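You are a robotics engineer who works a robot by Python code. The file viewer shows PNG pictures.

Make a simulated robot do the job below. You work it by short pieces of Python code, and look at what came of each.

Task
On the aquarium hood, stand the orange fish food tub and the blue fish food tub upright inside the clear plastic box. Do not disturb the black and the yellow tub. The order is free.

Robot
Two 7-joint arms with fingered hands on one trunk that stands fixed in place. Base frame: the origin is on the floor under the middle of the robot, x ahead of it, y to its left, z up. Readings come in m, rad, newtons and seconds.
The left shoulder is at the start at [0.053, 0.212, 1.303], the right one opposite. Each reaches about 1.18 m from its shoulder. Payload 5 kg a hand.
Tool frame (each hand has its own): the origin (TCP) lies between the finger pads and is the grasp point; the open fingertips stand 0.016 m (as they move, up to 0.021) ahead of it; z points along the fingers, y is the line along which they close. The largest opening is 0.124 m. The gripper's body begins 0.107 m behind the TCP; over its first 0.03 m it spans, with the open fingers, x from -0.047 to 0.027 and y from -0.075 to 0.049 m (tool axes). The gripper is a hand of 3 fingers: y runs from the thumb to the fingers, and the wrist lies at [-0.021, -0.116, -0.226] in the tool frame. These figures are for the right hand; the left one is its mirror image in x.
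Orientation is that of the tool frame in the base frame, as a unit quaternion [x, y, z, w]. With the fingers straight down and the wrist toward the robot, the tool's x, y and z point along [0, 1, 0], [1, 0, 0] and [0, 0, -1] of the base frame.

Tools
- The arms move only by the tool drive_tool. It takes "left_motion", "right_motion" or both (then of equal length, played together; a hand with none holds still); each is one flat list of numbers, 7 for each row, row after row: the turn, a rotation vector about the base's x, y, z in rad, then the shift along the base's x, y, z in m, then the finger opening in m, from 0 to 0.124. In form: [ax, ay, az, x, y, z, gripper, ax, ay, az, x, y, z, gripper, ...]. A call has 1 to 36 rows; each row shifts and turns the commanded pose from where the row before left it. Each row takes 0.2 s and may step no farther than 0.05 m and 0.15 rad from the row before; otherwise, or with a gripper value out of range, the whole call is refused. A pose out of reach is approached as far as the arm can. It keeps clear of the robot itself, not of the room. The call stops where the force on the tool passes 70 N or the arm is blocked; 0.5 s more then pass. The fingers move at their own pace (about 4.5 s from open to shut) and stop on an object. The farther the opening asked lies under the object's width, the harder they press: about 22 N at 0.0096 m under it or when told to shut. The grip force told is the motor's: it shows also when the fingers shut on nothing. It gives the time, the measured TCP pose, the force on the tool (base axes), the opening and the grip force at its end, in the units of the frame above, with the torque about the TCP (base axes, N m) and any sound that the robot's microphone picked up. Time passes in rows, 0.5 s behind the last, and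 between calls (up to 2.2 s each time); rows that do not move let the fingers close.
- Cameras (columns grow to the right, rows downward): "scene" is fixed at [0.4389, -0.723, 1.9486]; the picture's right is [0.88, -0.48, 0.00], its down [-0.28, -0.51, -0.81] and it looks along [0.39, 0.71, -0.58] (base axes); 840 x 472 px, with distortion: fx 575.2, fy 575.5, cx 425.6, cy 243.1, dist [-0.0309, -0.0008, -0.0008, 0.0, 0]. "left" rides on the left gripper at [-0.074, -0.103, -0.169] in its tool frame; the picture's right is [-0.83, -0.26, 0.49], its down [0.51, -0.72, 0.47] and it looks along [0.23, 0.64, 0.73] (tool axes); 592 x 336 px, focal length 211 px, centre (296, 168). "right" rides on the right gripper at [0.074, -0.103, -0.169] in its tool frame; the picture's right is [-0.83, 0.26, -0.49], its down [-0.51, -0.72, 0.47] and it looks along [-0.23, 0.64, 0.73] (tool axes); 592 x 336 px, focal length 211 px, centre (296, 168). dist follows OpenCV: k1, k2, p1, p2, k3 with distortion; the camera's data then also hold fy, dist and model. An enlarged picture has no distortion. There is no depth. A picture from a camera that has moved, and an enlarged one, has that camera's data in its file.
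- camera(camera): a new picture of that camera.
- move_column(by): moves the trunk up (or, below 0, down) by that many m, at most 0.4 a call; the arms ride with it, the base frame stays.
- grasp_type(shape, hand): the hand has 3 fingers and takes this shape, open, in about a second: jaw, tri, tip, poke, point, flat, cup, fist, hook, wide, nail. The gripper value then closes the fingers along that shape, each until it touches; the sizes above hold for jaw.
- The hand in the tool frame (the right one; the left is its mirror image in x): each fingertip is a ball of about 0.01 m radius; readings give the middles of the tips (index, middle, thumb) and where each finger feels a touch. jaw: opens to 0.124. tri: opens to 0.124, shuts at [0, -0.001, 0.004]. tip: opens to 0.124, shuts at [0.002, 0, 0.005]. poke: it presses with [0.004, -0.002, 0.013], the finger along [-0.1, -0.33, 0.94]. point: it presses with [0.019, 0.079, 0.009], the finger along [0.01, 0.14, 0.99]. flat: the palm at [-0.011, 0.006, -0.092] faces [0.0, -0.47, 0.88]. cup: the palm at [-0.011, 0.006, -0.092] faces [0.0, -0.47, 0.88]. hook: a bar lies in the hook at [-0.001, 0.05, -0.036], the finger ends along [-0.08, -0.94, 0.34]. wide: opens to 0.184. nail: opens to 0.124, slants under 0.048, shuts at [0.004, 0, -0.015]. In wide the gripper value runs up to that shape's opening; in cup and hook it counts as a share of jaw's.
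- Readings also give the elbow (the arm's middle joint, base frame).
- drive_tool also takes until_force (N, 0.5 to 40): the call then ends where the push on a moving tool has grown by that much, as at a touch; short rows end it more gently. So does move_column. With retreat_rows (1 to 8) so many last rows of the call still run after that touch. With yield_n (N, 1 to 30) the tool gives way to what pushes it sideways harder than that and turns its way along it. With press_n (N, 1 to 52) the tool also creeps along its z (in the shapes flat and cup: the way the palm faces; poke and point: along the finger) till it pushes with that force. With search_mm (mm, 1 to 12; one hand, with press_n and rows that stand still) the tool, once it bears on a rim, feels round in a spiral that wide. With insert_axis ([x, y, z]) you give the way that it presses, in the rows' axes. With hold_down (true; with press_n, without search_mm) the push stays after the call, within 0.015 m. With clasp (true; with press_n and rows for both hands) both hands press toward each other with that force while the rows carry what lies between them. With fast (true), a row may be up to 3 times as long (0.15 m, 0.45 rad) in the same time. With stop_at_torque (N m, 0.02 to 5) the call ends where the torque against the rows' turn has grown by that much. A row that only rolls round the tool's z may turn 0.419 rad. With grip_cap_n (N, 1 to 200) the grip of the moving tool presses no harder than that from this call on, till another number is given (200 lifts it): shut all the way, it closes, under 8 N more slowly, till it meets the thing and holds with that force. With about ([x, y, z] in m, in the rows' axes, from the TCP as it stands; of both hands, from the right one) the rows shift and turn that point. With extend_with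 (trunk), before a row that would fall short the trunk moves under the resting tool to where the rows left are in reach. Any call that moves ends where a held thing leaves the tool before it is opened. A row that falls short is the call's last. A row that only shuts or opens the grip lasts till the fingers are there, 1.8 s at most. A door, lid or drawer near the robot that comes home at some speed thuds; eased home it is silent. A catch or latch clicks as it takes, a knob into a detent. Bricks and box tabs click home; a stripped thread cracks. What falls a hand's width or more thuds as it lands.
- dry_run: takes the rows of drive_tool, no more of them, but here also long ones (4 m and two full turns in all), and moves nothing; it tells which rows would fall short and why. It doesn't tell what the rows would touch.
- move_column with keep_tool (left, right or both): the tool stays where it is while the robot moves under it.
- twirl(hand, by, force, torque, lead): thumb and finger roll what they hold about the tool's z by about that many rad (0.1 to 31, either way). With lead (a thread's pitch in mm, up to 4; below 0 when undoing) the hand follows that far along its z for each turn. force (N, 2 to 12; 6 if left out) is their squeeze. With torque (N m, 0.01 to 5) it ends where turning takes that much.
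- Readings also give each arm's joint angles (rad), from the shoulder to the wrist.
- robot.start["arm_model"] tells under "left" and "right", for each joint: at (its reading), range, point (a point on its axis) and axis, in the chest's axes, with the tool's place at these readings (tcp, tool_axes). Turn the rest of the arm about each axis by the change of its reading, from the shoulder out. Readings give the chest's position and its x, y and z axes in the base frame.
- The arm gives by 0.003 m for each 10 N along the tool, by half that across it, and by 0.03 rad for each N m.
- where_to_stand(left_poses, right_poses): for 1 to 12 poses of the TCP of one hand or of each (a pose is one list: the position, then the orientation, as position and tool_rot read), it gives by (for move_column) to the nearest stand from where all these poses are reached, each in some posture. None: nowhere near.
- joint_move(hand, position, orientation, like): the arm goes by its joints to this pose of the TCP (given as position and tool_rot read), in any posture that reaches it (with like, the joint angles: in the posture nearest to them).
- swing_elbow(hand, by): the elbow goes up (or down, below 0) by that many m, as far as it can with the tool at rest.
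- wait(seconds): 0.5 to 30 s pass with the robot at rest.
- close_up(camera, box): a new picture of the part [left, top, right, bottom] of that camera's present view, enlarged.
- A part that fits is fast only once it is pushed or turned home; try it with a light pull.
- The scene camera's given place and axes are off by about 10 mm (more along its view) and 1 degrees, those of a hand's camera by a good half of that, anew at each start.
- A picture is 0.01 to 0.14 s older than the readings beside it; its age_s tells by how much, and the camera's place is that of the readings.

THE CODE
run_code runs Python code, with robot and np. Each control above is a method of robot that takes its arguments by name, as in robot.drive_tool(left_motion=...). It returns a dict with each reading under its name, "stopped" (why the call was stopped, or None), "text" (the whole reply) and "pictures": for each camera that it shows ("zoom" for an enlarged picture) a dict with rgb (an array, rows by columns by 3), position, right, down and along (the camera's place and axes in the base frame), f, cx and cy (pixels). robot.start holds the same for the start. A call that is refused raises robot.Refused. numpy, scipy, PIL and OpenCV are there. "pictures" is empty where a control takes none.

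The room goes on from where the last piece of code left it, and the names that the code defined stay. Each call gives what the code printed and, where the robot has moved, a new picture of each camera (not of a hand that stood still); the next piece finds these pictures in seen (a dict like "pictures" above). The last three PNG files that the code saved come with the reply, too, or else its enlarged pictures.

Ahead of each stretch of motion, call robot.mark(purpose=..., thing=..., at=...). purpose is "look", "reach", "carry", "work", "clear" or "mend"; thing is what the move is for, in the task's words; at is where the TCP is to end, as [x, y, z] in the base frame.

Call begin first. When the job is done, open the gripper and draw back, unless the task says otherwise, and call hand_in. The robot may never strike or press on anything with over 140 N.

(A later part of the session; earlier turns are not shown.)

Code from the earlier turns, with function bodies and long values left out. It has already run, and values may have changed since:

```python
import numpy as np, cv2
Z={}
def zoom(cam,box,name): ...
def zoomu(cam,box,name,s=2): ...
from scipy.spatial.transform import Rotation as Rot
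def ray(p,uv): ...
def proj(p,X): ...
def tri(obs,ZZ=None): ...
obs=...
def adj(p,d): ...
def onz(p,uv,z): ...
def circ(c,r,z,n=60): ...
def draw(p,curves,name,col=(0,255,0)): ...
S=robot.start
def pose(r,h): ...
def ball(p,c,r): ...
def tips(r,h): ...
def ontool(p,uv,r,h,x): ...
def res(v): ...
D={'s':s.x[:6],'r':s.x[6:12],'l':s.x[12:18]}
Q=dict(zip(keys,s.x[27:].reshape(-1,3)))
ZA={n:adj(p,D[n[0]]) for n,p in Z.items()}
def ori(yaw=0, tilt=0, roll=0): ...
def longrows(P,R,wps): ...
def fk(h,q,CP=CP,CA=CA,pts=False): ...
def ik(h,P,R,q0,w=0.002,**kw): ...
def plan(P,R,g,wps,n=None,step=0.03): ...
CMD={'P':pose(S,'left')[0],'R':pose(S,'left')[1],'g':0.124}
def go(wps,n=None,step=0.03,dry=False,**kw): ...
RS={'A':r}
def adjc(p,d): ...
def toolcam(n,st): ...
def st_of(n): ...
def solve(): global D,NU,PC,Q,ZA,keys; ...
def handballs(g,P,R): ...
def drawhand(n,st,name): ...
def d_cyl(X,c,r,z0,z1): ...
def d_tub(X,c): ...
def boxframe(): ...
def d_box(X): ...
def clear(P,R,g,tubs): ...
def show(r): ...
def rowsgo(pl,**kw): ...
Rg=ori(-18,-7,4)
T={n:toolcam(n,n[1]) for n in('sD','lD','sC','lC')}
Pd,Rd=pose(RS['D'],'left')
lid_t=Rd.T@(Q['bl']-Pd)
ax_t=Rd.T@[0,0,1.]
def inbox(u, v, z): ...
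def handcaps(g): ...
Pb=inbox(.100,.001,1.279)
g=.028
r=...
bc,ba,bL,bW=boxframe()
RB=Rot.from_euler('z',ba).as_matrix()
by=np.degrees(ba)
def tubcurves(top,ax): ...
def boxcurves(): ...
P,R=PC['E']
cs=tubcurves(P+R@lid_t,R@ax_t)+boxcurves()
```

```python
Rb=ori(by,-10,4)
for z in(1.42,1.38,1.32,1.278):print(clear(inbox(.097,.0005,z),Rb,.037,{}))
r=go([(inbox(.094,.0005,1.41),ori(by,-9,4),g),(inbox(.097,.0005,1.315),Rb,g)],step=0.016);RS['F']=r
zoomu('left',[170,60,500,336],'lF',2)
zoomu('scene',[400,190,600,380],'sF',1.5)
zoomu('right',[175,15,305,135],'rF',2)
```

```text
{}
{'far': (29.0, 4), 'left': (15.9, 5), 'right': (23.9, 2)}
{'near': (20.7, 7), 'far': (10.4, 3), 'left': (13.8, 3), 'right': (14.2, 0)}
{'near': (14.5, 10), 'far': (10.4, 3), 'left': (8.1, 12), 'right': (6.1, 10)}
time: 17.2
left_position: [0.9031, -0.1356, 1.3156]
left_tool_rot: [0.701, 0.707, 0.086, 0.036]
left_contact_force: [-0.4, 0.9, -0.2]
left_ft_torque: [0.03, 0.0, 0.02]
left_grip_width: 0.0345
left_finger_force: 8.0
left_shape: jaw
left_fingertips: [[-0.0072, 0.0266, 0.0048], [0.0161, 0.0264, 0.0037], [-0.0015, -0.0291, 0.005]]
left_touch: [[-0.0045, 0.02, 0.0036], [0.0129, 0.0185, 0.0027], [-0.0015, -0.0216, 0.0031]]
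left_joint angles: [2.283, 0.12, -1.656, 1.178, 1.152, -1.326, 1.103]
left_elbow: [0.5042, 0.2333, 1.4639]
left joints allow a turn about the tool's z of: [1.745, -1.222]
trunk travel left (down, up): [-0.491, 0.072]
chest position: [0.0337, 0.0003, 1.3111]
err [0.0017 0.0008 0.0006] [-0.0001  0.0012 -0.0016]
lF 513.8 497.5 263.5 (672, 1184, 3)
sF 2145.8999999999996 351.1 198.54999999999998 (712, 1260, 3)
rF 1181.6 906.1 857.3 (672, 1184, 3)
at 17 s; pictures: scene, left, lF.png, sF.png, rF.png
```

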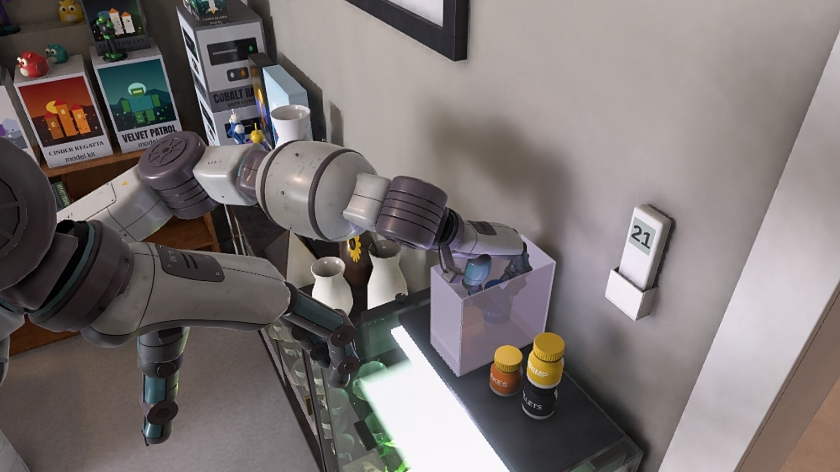

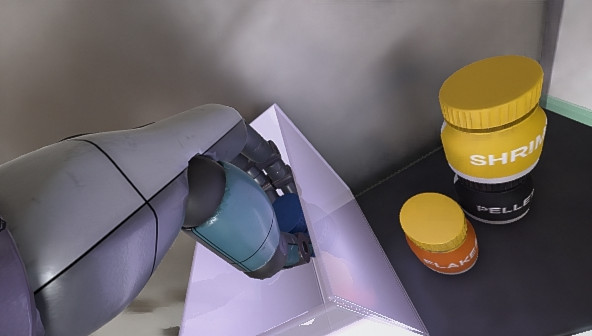

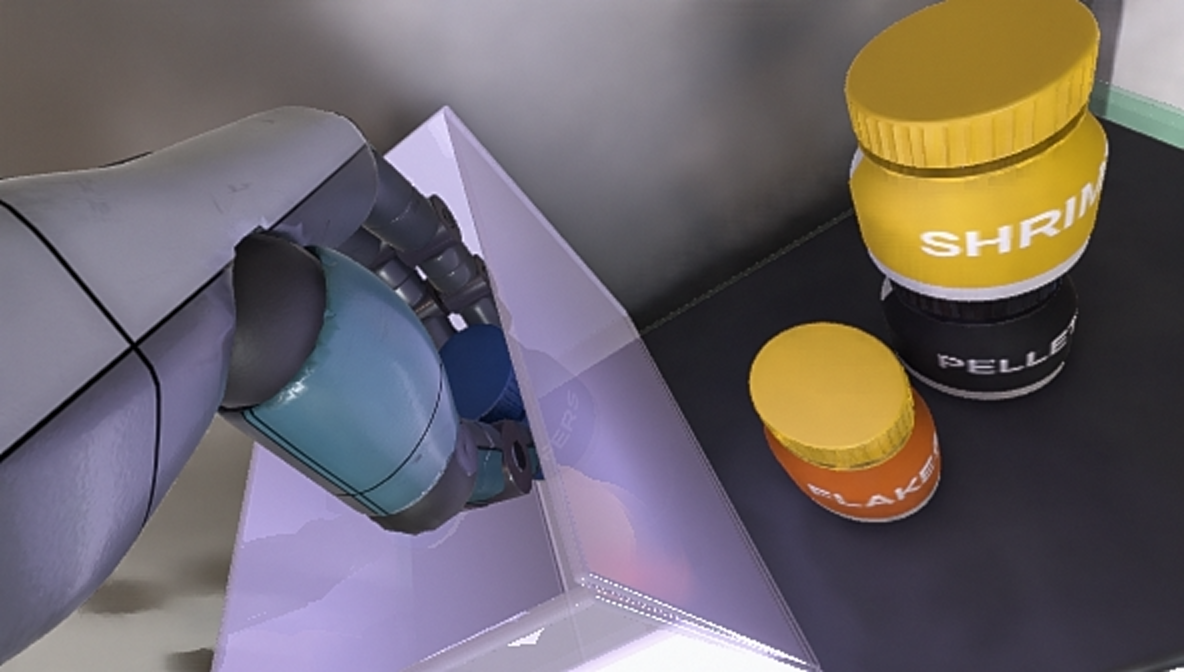

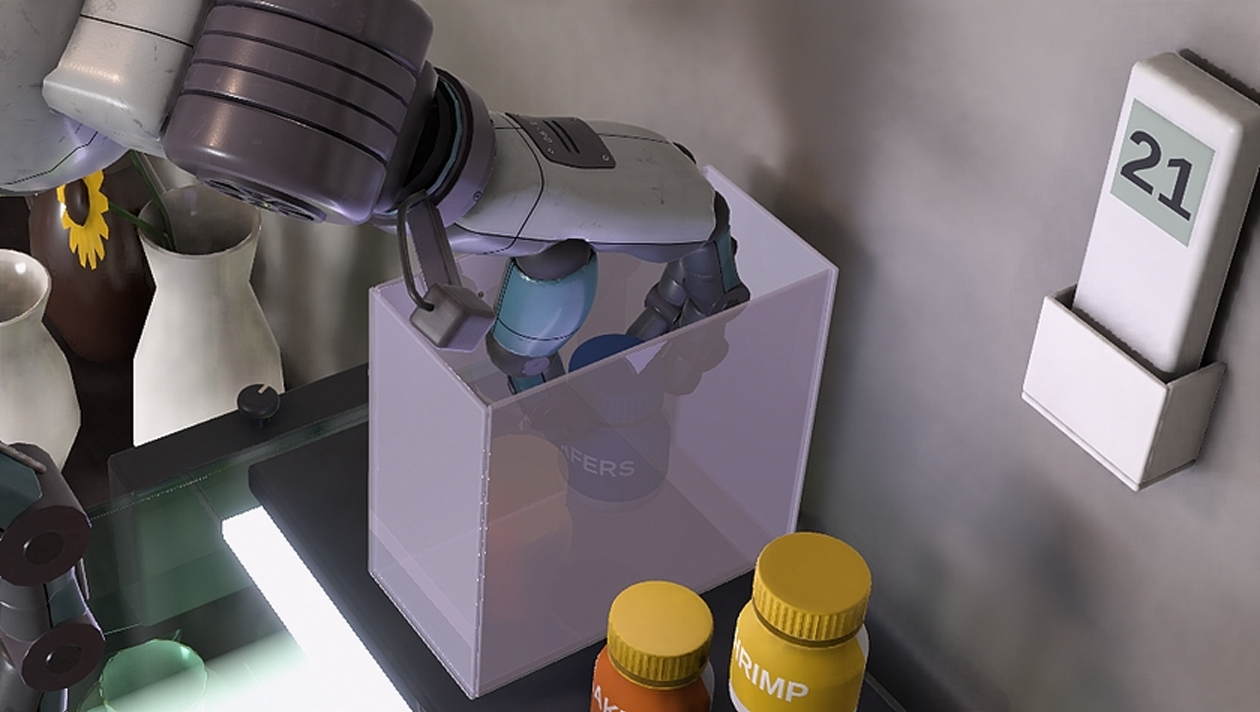

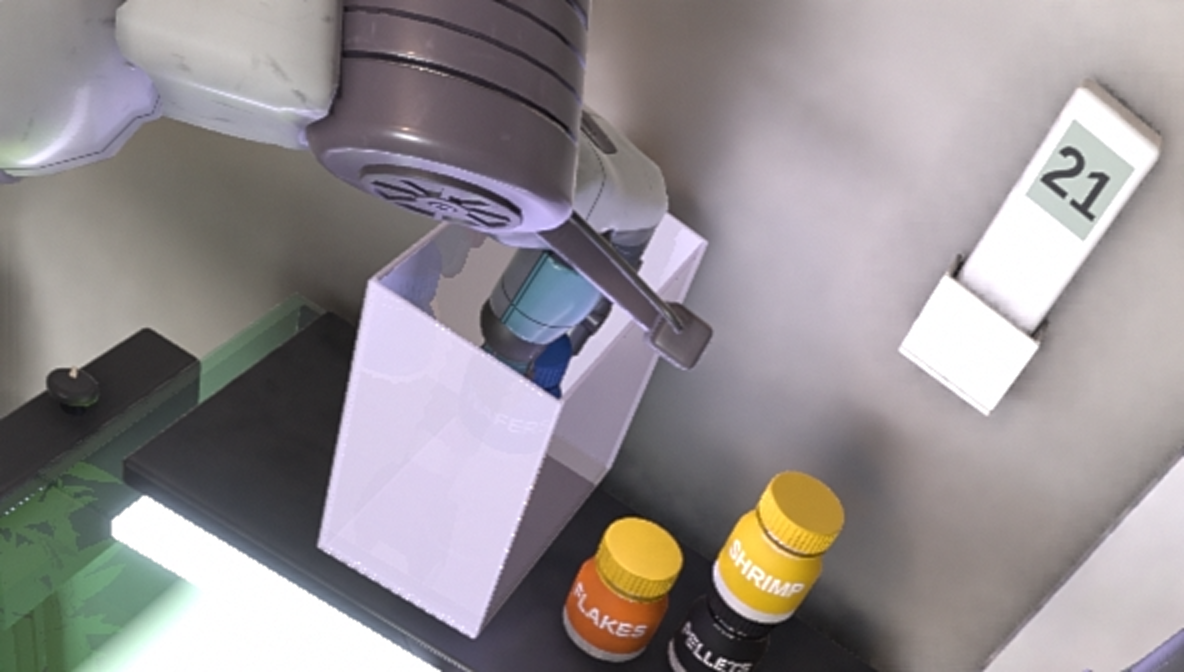

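```python
obs['TFR'].update(lF=(446,105));obs['or'].update(lF=(830,385))
solve();bc,ba,bL,bW=boxframe();RB=Rot.from_euler('z',ba).as_matrix();by=np.degrees(ba);print(bc,by,bL,bW)
P,R=pose(S,'right');M=np.array([-1,1,1.]);cs=[]
for a,b,rr in handcaps(.124)[10:]:cs+=[ball(ZA['sh'],P+R@(M*a),rr)]+([ball(ZA['sh'],P+R@(M*b),rr)] if rr>.01 else [])
draw(ZA['sh'],cs,'o1.png')
for x in(-.01,-.02,-.03):print('heel',ontool(ZA['sh'],(290,378),S,'right',x).round(4),ontool(ZA['sA'],(410,180),RS['A'],'left',-x).round(4))
draw(ZA['lF'],[np.linspace(Q[a],Q[b],30) for a,b in(('TFR','TNR'),('TNR','TNL'),('TFL','TFR'),('TFL','TNL'))],'o2.png')
P,R=PC['F'];print(clear(P-[0,0,.038],R,.037,{}))
```

```text
47.873021439962244 [[ 0.0037 -0.0074  0.0154 -0.0064  0.0013  0.0032]
 [-0.0029 -0.0047 -0.0065 -0.0012 -0.0047 -0.004 ]
 [-0.0033 -0.0033  0.0035  0.0052  0.0115  0.0094]] [ 0.     -0.0001 -0.0003  0.0002  0.0004 -0.0004 -0.0002 -0.0006  0.001 ]
  res tip sh2 2 [-9.7 -1.3]
  res tip lh 0 [7.7 1.5]
  res tip lh 1 [4.8 0.1]
  res tip rA 1 [ 0.8 -3.2]
  res tip lA 0 [-8.9  0.3]
  res tip rC 2 [ 7.5 -7.2]
{'A': [0.0001, 0.0009, -0.0012, 0.0019, -0.0024, 0.0006], 'B': [-0.0002, -0.0004, -0.0002, -0.0011, 0.0004, 0.0006], 'S': [-0.0004, -0.0002, 0.0008, -0.0015, 0.0029, -0.003], 'C': [0.0005, -0.0002, 0.0005, -0.0001, -0.0005, 0.0001], 'D': [0.0, -0.0, -0.0, -0.0, 0.0, 0.0], 'E': [-0.0014, -0.001, 0.0001, -0.001, -0.0001, 0.0], 'F': [0.001, 0.0008, -0.0004, 0.0007, 0.0002, 0.0]}
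TNL [ 0.7998 -0.0943  1.3817] [0.0011 0.0009 0.0012]
TNR [ 0.8023 -0.1838  1.3816] [0.001  0.0008 0.0011]
TFL [ 0.9775 -0.0918  1.3819] [0.0014 0.0011 0.0012]
TFR [ 0.9789 -0.1807  1.3824] [0.0013 0.0009 0.0011]
BNL [ 0.7997 -0.0943  1.2115] [0.0012 0.001  0.0016]
BNR [ 0.8014 -0.1834  1.2114] [0.0011 0.0009 0.0016]
or [ 0.8574 -0.2356  1.2829] [0.0011 0.0008 0.0013]
ye [ 0.8769 -0.296   1.3545] [0.0011 0.0007 0.0012]
bl [ 0.8574 -0.3562  1.2823] [0.0012 0.0008 0.0013]
hold1 [ 0.9708 -0.3541  1.4024] [0.002  0.0012 0.0018]
hold2 [ 0.9719 -0.2944  1.4012] [0.0015 0.0009 0.0014]
hoodNL [ 7.8440e-01 -3.0000e-04  1.2084e+00] [0.0021 0.0024 0.0031]
knob [0.812  0.0462 1.2053] [0.0018 0.0019 0.0026]
[ 0.88961336 -0.13764743  1.3818997 ] 0.9113565899709141 0.17717284150560467 0.08915533960260905
heel [-0.01   -0.0714 -0.1187] [ 0.01   -0.0641 -0.1369]
heel [-0.02   -0.0698 -0.1265] [ 0.02   -0.0615 -0.1319]
heel [-0.03   -0.0683 -0.1344] [ 0.03   -0.0589 -0.127 ]
{'near': (16.4, 10), 'far': (6.8, 3), 'left': (5.7, 12), 'right': (8.1, 10)}
at 17 s; pictures: o1.png, o2.png
```

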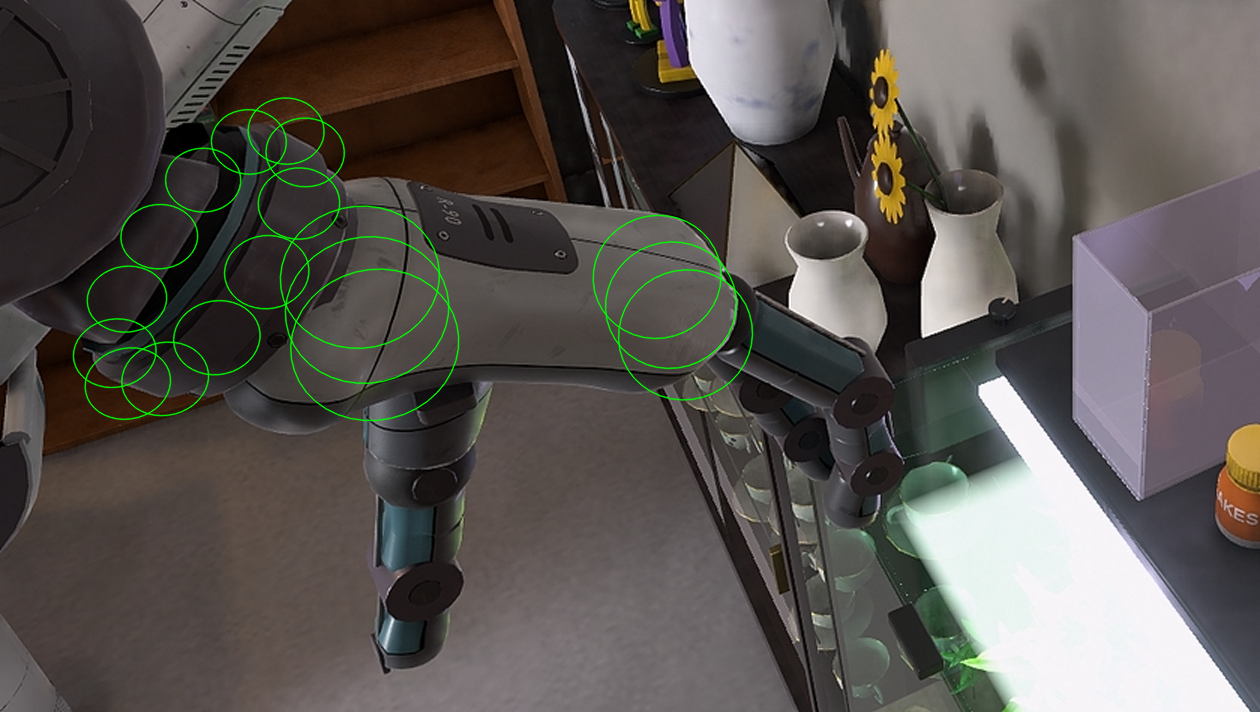

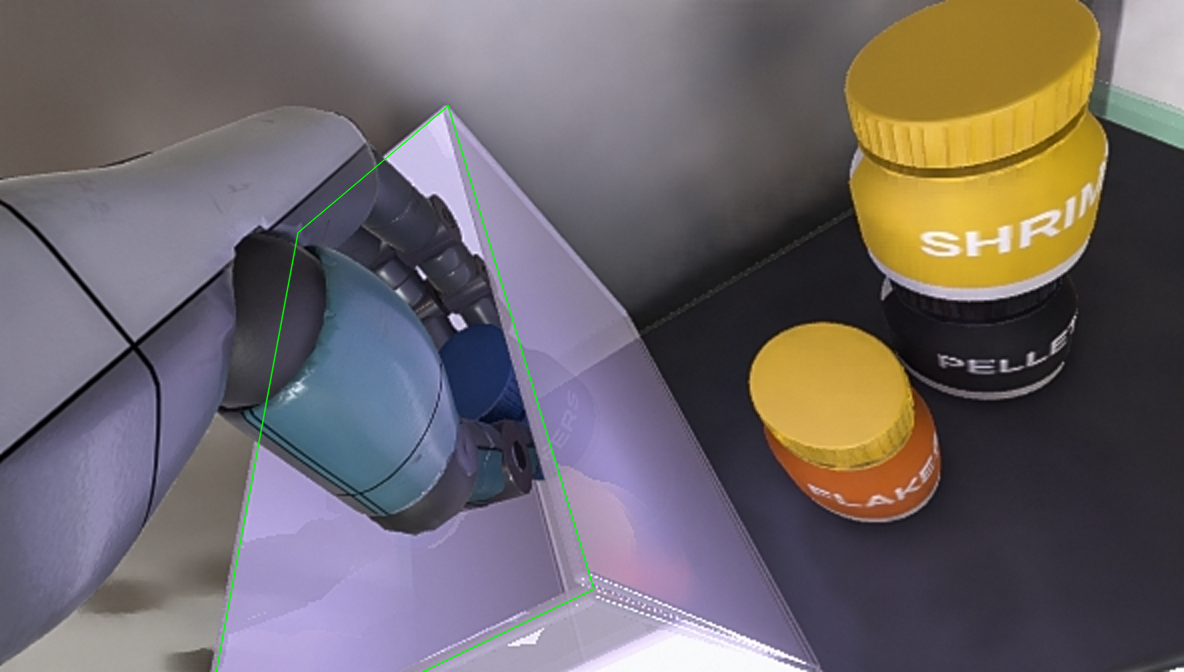

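```python
P=CMD['P']+[-.0005,-.001,0]
zs=[1.310,1.305,1.300,1.295,1.290,1.286,1.283,1.281,1.2795,1.278,1.2765,1.275,1.2735,1.272]
r=rowsgo([(np.r_[P[:2],z],Rb,g) for z in zs],until_force=2.5);RS['G']=r
zoomu('left',[170,30,500,336],'lG',2)
zoomu('scene',[400,200,600,390],'sG',1.5)
```

```text
time: 20.2
left_position: [0.9003, -0.1376, 1.2776]
left_tool_rot: [0.701, 0.707, 0.087, 0.035]
left_contact_force: [0.3, 0.1, 1.6]
left_ft_torque: [0.02, 0.02, -0.02]
left_grip_width: 0.0344
left_finger_force: 8.9
left_shape: jaw
left_fingertips: [[-0.0087, 0.0264, 0.0047], [0.0151, 0.0257, 0.0056], [0.0002, -0.0285, 0.0029]]
left_touch: [[-0.0057, 0.0201, 0.0043], [0.0119, 0.0191, 0.0038], [0.0006, -0.0211, 0.0029]]
left_joint angles: [2.255, 0.133, -1.682, 1.222, 1.124, -1.307, 1.152]
left_elbow: [0.5082, 0.2406, 1.45]
stopped in row 13 (left hand): the force on the tool changed by as much as was asked; the commanded pose now lies on the row's line, as far along as the tool got
err [-0.0006 -0.0002  0.0056] [ 0.0027  0.0012 -0.0014]
lG 463.4 534.5 303.5 (672, 1184, 3)
sG 2145.8999999999996 350.95000000000005 160.89999999999998 (712, 1260, 3)
at 20 s; pictures: scene, left, lG.png, sG.png
```

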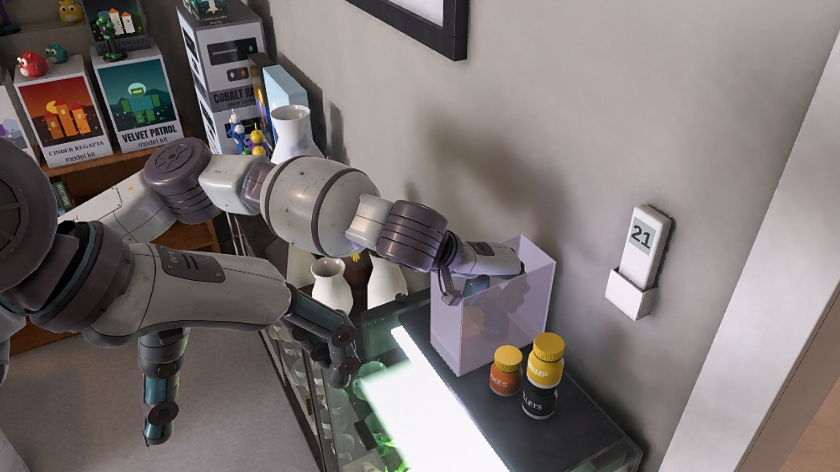

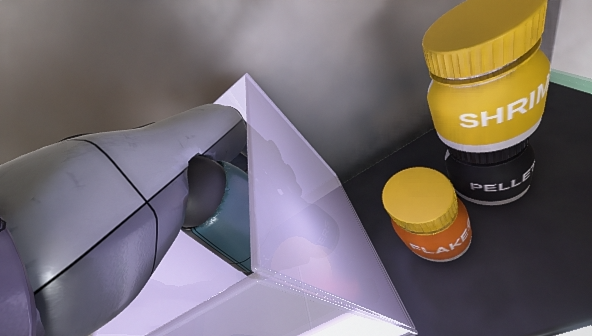

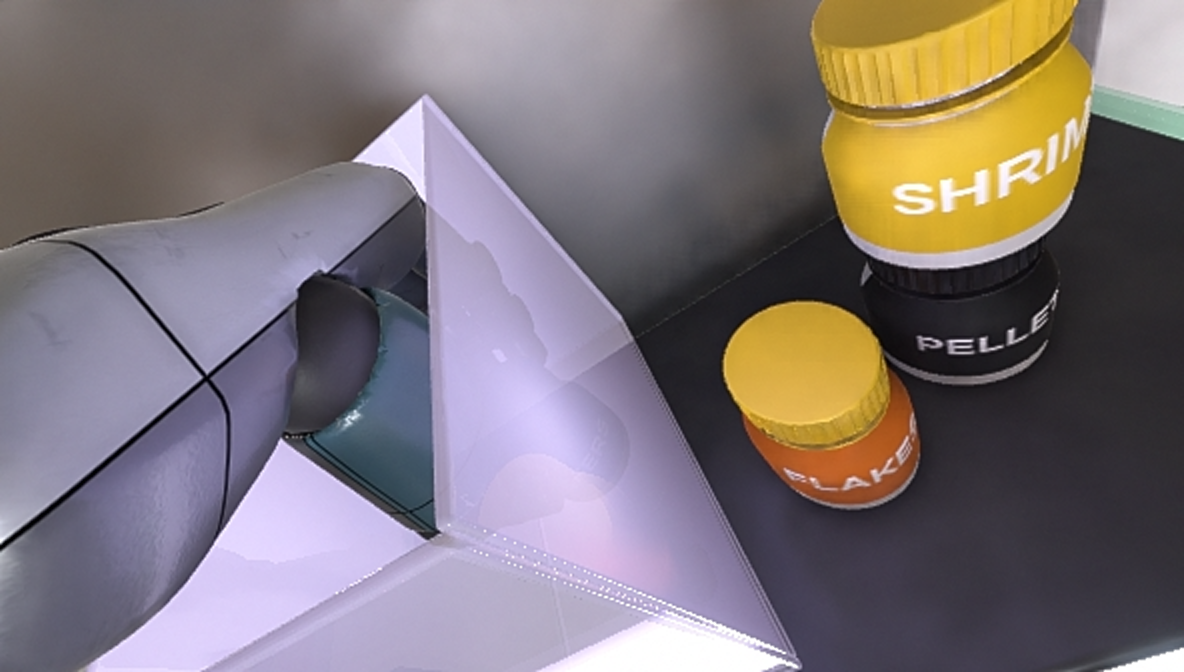

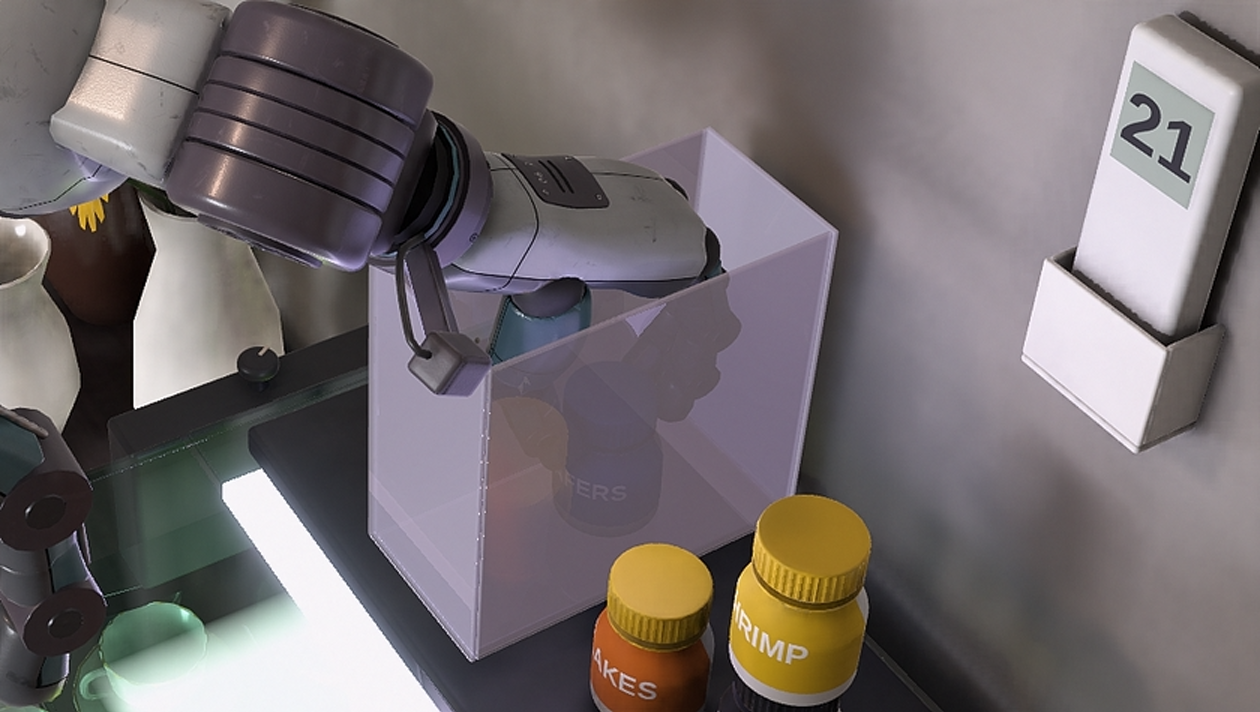

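```python
P=CMD['P'].copy();R=CMD['R']
robot.mark(purpose='clear',thing='blue fish food tub',at=[float(P[0])-.008,float(P[1]),1.425])
pl=[(P,R,.05),(P,R,.05)]+plan(P,R,.05,[(P+[.001,0,.03],R,.05),(P+[-.003,0,.09],ori(by,-7,4),.05),(np.r_[P[0]-.012,P[1]-.008,1.425],ori(by+1,-4,4),.055)],step=.02)
r=rowsgo(pl);RS['H']=r
zoomu('left',[230,130,450,336],'lH',2)
zoomu('scene',[400,200,600,390],'sH',1.5)
```

```text
time: 24.1
left_position: [0.8894, -0.1449, 1.4261]
left_tool_rot: [0.694, 0.718, 0.049, -0.001]
left_contact_force: [-0.3, -0.2, 0.3]
left_ft_torque: [0.0, -0.04, -0.02]
left_grip_width: 0.053
left_finger_force: 0.1
left_shape: jaw
left_fingertips: [[-0.0088, 0.0367, 0.0047], [0.0163, 0.0362, 0.005], [-0.0006, -0.038, 0.0037]]
left_joint angles: [2.377, 0.005, -1.553, 0.901, 1.3, -1.475, 0.899]
left_elbow: [0.4867, 0.1789, 1.5097]
err [0.0011 0.0007 0.0011] [-0.0003  0.0006  0.0031]
lH 688.2 448.9 124.5 (672, 1184, 3)
sH 2145.8999999999996 350.95000000000005 160.89999999999998 (712, 1260, 3)
at 24 s; pictures: scene, left, lH.png, sH.png
```

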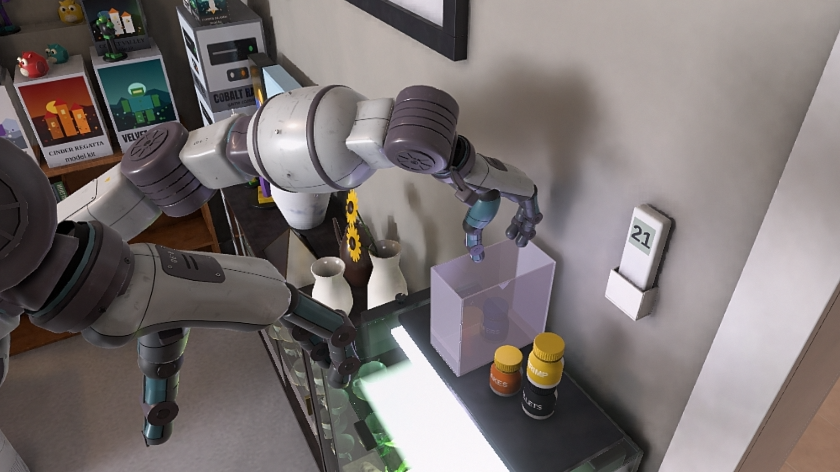

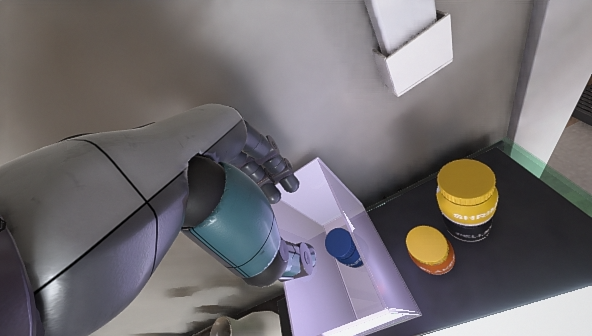

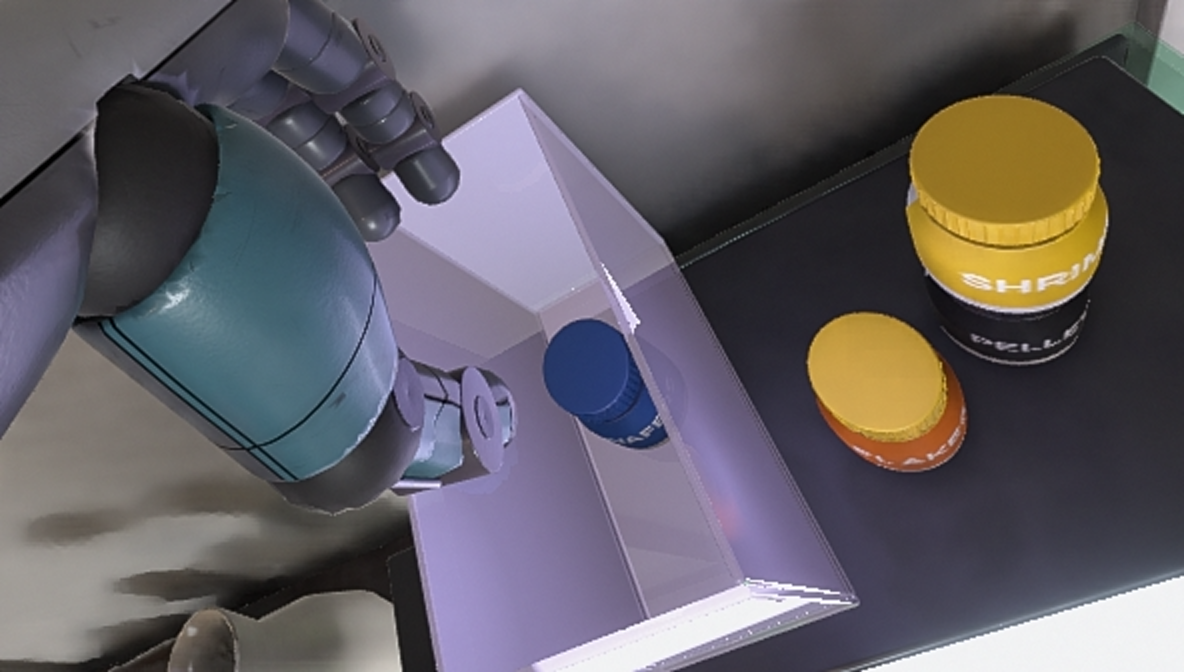

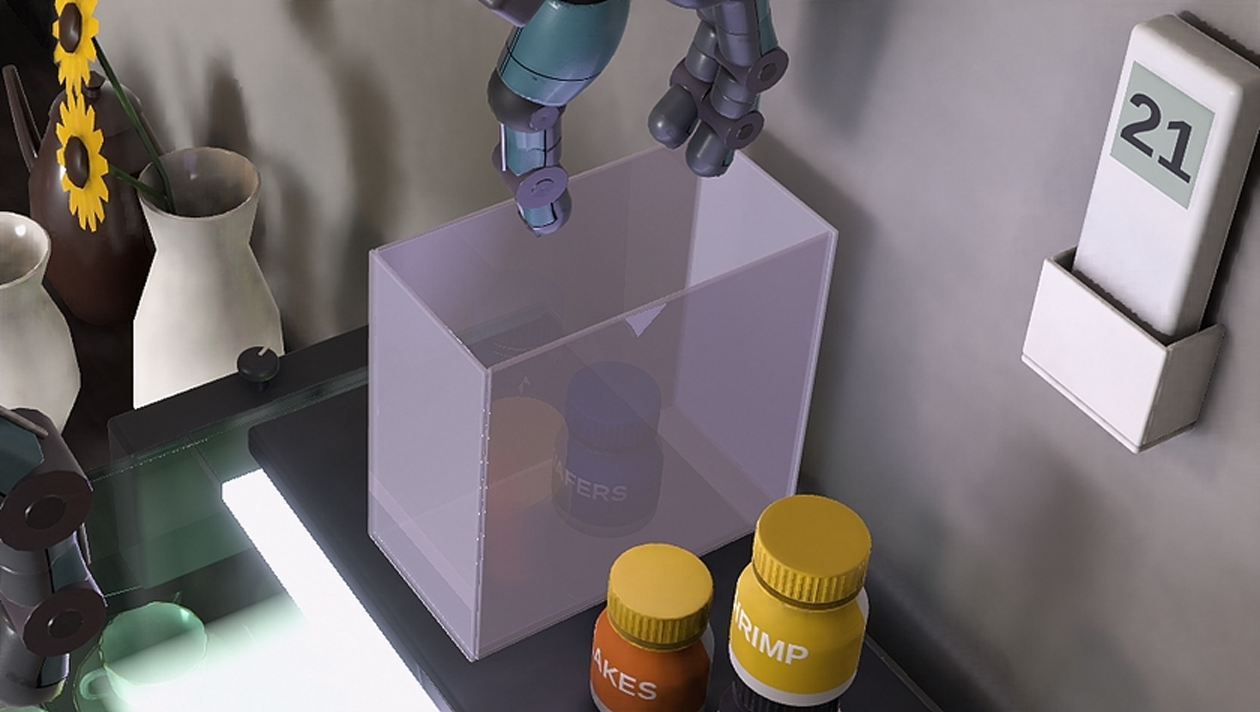

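```python
obs['TFR'].update(lH=(520,88));obs['or'].update(lH=(875,372));obs['ye'].update(lH=(1003,157));obs['BNR'].update(lH=(860,603))
obs['bl2']=dict(lH=(588,366),sH=(614,394))
solve();bc,ba,bL,bW=boxframe();RB=Rot.from_euler('z',ba).as_matrix();by=np.degrees(ba);print(bc,by,bL,bW)
def uv(p): q=RB.T@(p-bc);return np.array([q[0]+bL/2-.003,q[1],p[2]]).round(4)
print('blue',uv(Q['bl2']))
_hc=handcaps
def handcaps(g): return _hc(g)+[(np.array([.025,-.066,-.13]),np.array([.015,-.064,-.13]),.016)]
for yaw in(0,6,12):
  for roll in(2,4):
    Rg=ori(yaw,4,roll);Pg=Q['or']+[0,0,-.0085]-Rg@[.003,.001,.0043]
    print(yaw,roll,Pg.round(4),[clear(Pg+[0,0,dz],Rg,.06,dict(ye=Q['ye'],o=Q['or'])) for dz in(0,.03,.06)])
```

```text
49.30130654137787 [[ 0.0035 -0.0072  0.0153 -0.0059  0.0016  0.0033]
 [-0.0029 -0.0046 -0.0065 -0.001  -0.0045 -0.0036]
 [-0.0033 -0.0031  0.0036  0.0055  0.0116  0.0092]] [ 0.     -0.0001 -0.0003  0.0002  0.0004 -0.0004 -0.0002 -0.0006  0.001 ]
  res tip sh2 2 [-9.6 -1.3]
  res tip lh 0 [7.7 1.4]
  res tip lh 1 [ 4.8 -0. ]
  res tip rA 1 [ 0.8 -3.2]
  res tip lA 0 [-8.8  0.2]
  res tip rC 2 [ 7.6 -7.2]
{'A': [0.0002, 0.0008, -0.0011, 0.0022, -0.0024, 0.0004], 'B': [-0.0001, -0.0004, -0.0001, -0.0009, 0.0004, 0.0006], 'S': [-0.0004, -0.0002, 0.0009, -0.0013, 0.0028, -0.0033], 'C': [0.0006, -0.0002, 0.0007, -0.0001, -0.0005, 0.0001], 'D': [0.0, -0.0, 0.0, 0.0, 0.0, 0.0], 'E': [-0.0013, -0.0011, 0.0003, -0.0012, -0.0001, -0.0001], 'F': [0.0011, 0.0007, -0.0003, 0.0007, 0.0002, 0.0], 'G': [-0.0, -0.0, 0.0, -0.0, -0.0, -0.0], 'H': [-0.0004, 0.0001, -0.0008, -0.0007, 0.0001, 0.0006]}
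TNL [ 0.7999 -0.0943  1.3818] [0.001  0.0009 0.0011]
TNR [ 0.8024 -0.1838  1.3817] [0.0009 0.0008 0.0011]
TFL [ 0.9776 -0.0919  1.3821] [0.0013 0.0011 0.0012]
TFR [ 0.9791 -0.1807  1.3826] [0.0013 0.0009 0.0011]
BNL [ 0.7999 -0.0943  1.2117] [0.0011 0.001  0.0015]
BNR [ 0.8015 -0.1832  1.2116] [0.0011 0.0009 0.0015]
or [ 0.8575 -0.2356  1.283 ] [0.0011 0.0008 0.0013]
ye [ 0.877  -0.2961  1.3547] [0.0011 0.0007 0.0012]
bl [ 0.8575 -0.3562  1.2824] [0.0012 0.0007 0.0013]
hold1 [ 0.9708 -0.3542  1.4026] [0.0019 0.0012 0.0018]
hold2 [ 0.972  -0.2944  1.4013] [0.0015 0.0009 0.0014]
hoodNL [ 7.8460e-01 -2.0000e-04  1.2086e+00] [0.0021 0.0024 0.0031]
knob [0.8123 0.0462 1.2056] [0.0018 0.0019 0.0025]
bl2 [ 0.9041 -0.1347  1.286 ] [0.0019 0.0019 0.0031]
[ 0.88975992 -0.13766573  1.38206417] 0.8948648555027784 0.17720544359933296 0.08915282688528399
blue [0.1    0.0028 1.286 ]
0 2 [ 0.8568 -0.2388  1.2788] [{'right': (19.1, 12), 'ye': (12.7, 10), 'o': (8.3, 2)}, {'right': (27.1, 3), 'ye': (17.8, 2), 'o': (16.3, 2)}, {'right': (27.4, 3), 'ye': (17.8, 2)}]
0 4 [ 0.8568 -0.2389  1.2787] [{'right': (23.1, 12), 'ye': (9.8, 10), 'o': (8.0, 2)}, {'right': (28.9, 3), 'ye': (18.0, 2), 'o': (16.0, 2)}, {'right': (28.9, 3), 'ye': (18.0, 2)}]
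6 2 [ 0.8571 -0.2388  1.2788] [{'right': (17.4, 12), 'ye': (15.9, 10), 'o': (8.3, 2)}, {'right': (20.1, 3), 'ye': (22.0, 2), 'o': (16.3, 2)}, {'right': (20.1, 3), 'ye': (22.0, 2)}]
6 4 [ 0.8571 -0.239   1.2787] [{'right': (20.9, 12), 'ye': (13.0, 10), 'o': (8.0, 2)}, {'right': (21.5, 3), 'ye': (22.1, 2), 'o': (16.0, 2)}, {'right': (21.5, 3), 'ye': (22.1, 2)}]
12 2 [ 0.8575 -0.2389  1.2788] [{'right': (12.9, 3), 'ye': (19.3, 10), 'o': (8.3, 2)}, {'right': (12.9, 3), 'ye': (26.0, 2), 'o': (16.3, 2)}, {'right': (12.9, 3), 'ye': (26.0, 2)}]
12 4 [ 0.8575 -0.239   1.2787] [{'right': (14.4, 3), 'ye': (16.4, 10), 'o': (8.0, 2)}, {'right': (14.4, 3), 'ye': (26.1, 2), 'o': (16.0, 2)}, {'right': (14.4, 3), 'ye': (26.1, 2)}]
at 24 s; pictures: none, as the robot has not moved
```

```python
def pathclear(pl,tubs,g=None):
    o={}
    for p,R,gg in pl:
        for k,v in clear(p,R,g or gg,tubs).items():
            if k not in o or v[0]<o[k][0]:o[k]=v+(round(p[2],3),)
    return o
Rg=ori(8,4,3);Pg=Q['or']+[0,0,-.009]-Rg@[.003,.001,.0043]
w=[([.866,-.205,1.432],ori(5,1,3),.06),(np.r_[Pg[:2],1.39],Rg,.06),(Pg+[0,0,.05],Rg,.06),(Pg,Rg,.06)]
c=pathclear(plan(CMD['P'],CMD['R'],CMD['g'],w,step=.02),dict(ye=Q['ye'],o=Q['or']));print(c)
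assert c['right'][0]>10 and c['ye'][0]>10
robot.mark(purpose='reach',thing='orange fish food tub',at=Pg.tolist())
r=go(w,step=.02);RS['I']=r
zoomu('left',[215,130,415,300],'lI',2)
zoomu('scene',[430,270,610,425],'sI',1.5)
P,R=pose(r,'left');cs=tubcurves(Q['or'],np.array([0,0,1.]))
for n,o in(('lI','o1.png'),('sI','o2.png')):
    p=adjc(Z[n],D[n[0]]);draw(p,cs+[ball(p,P+R@t,.01) for t in r['left_fingertips']],o)
print((P+np.array(r['left_fingertips'])@R.T-Q['or']).round(4))
```

```text
{'right': (18.0, 12, np.float64(1.281)), 'ye': (15.3, 10, np.float64(1.278)), 'o': (7.8, 2, np.float64(1.278))}
time: 27.4
left_position: [0.8586, -0.2372, 1.2781]
left_tool_rot: [0.654, 0.755, -0.009, -0.042]
left_contact_force: [0.2, -0.5, -1.1]
left_ft_torque: [0.0, 0.03, 0.0]
left_grip_width: 0.0577
left_finger_force: 0.1
left_shape: jaw
left_fingertips: [[-0.0091, 0.0387, 0.0053], [0.0153, 0.0399, 0.0041], [0.0006, -0.0406, 0.0039]]
left_joint angles: [2.239, -0.134, -1.613, 0.876, 1.311, -1.504, 1.131]
left_elbow: [0.5002, 0.1123, 1.4433]
left joints allow a turn about the tool's z of: [1.571, -0.524]
trunk travel left (down, up): [-0.491, 0.073]
chest position: [0.0335, -0.0002, 1.3111]
err [ 0.0014  0.0017 -0.0001] [-0.0005 -0.0012  0.0017]
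lI 834.0 517.3 150.7 (672, 1184, 3)
sI 2619.75 197.20000000000002 -122.60000000000001 (712, 1260, 3)
[[ 0.0402 -0.0048 -0.0133]
 [ 0.038   0.0195 -0.0109]
 [-0.0393 -0.0067 -0.006 ]]
at 27 s; pictures: scene, left, sI.png, o1.png, o2.png
```

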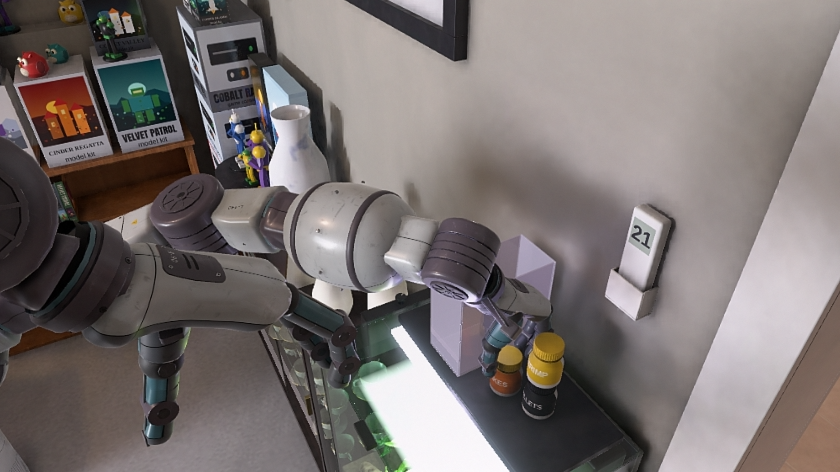

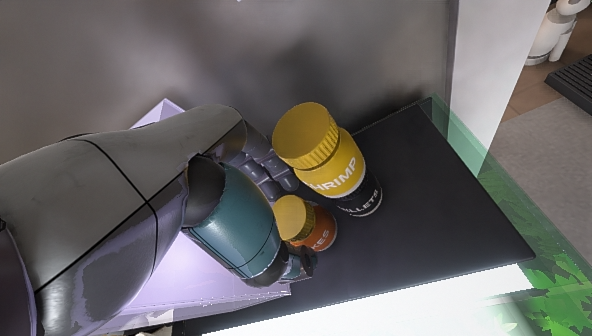

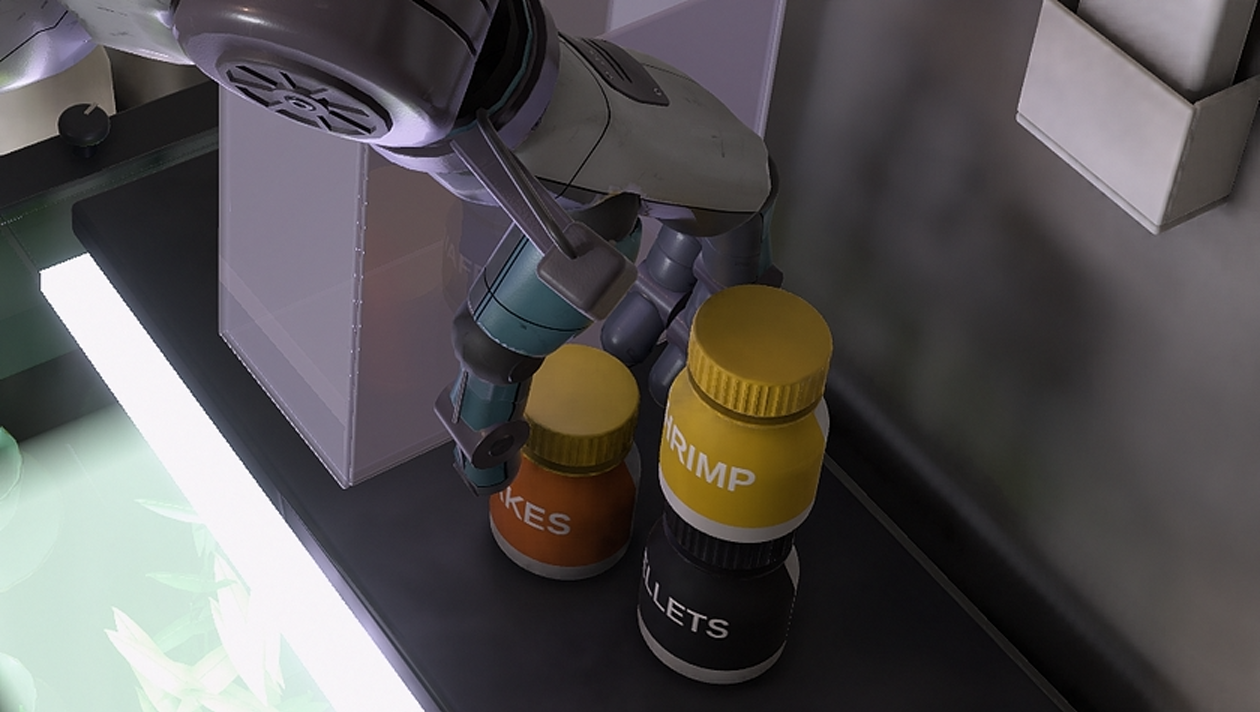

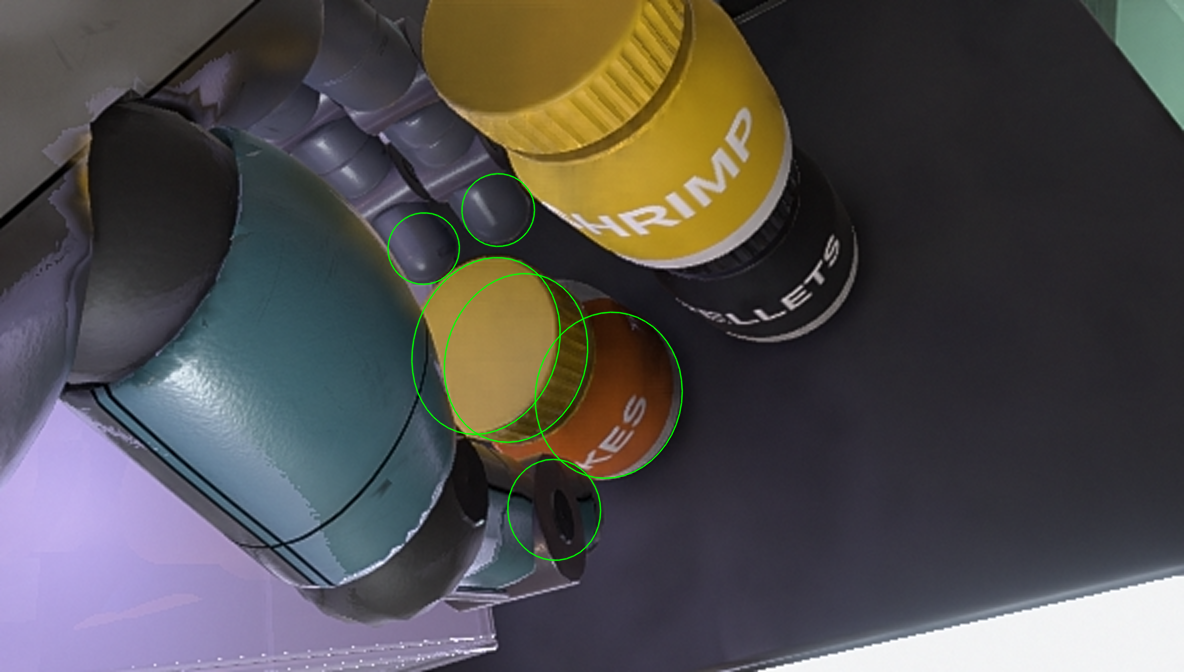

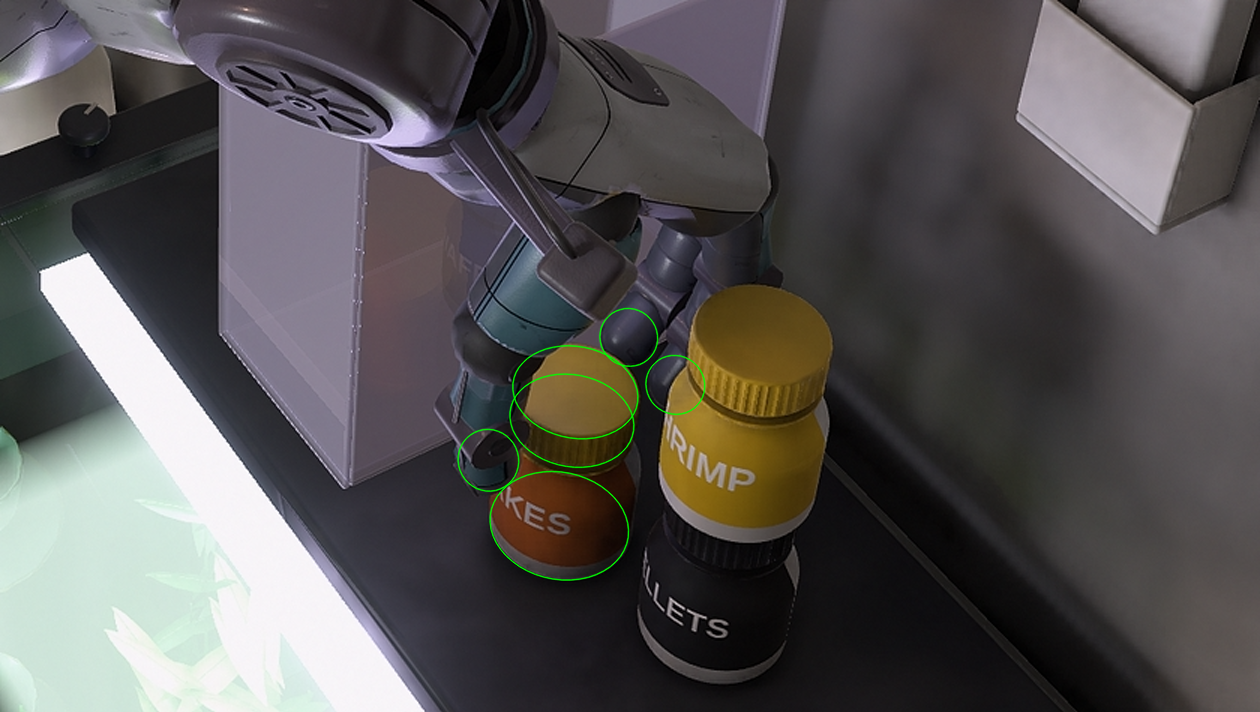

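```python
Pg=CMD['P']+[-.001,-.001,.001]
r=rowsgo([(Pg,Rg,.05),(Pg,Rg,.028),(Pg,Rg,.028),(Pg,Rg,.028)],grip_cap_n=11);RS['J']=r
zoomu('left',[215,130,415,300],'lJ',2)
zoomu('scene',[430,270,610,425],'sJ',1.5)
Pd,Rd=pose(r,'left');lid_t=Rd.T@(Q['or']-Pd);ax_t=Rd.T@[0,0,1.];print(lid_t,ax_t)
```

```text
time: 29.2
left_position: [0.8566, -0.2383, 1.279]
left_tool_rot: [0.654, 0.755, -0.009, -0.042]
left_contact_force: [-0.3, 0.5, 0.7]
left_mean force: [0.16, 0.14, -0.16]
left_ft_torque: [0.0, 0.02, 0.0]
left_grip_width: 0.0371
left_finger_force: 7.7
left_shape: jaw
left_fingertips: [[-0.0084, 0.0274, 0.0043], [0.0166, 0.0268, 0.0049], [0.0004, -0.0285, 0.0031]]
left_touch: [[-0.0057, 0.0206, 0.0052], [0.0115, 0.0194, 0.0051], [-0.0007, -0.0209, 0.0029]]
left_joint angles: [2.241, -0.136, -1.611, 0.874, 1.311, -1.506, 1.129]
left_elbow: [0.5004, 0.113, 1.4423]
err [ 0.0004  0.0016 -0.0002] [-0.0005 -0.0012  0.0017]
lJ 834.0 517.3 150.7 (672, 1184, 3)
sJ 2619.75 197.20000000000002 -122.60000000000001 (712, 1260, 3)
[ 0.00272449  0.00097939 -0.00395345] [ 0.05166939 -0.06855438 -0.99630847]
at 29 s; pictures: scene, left, lJ.png, sJ.png
```

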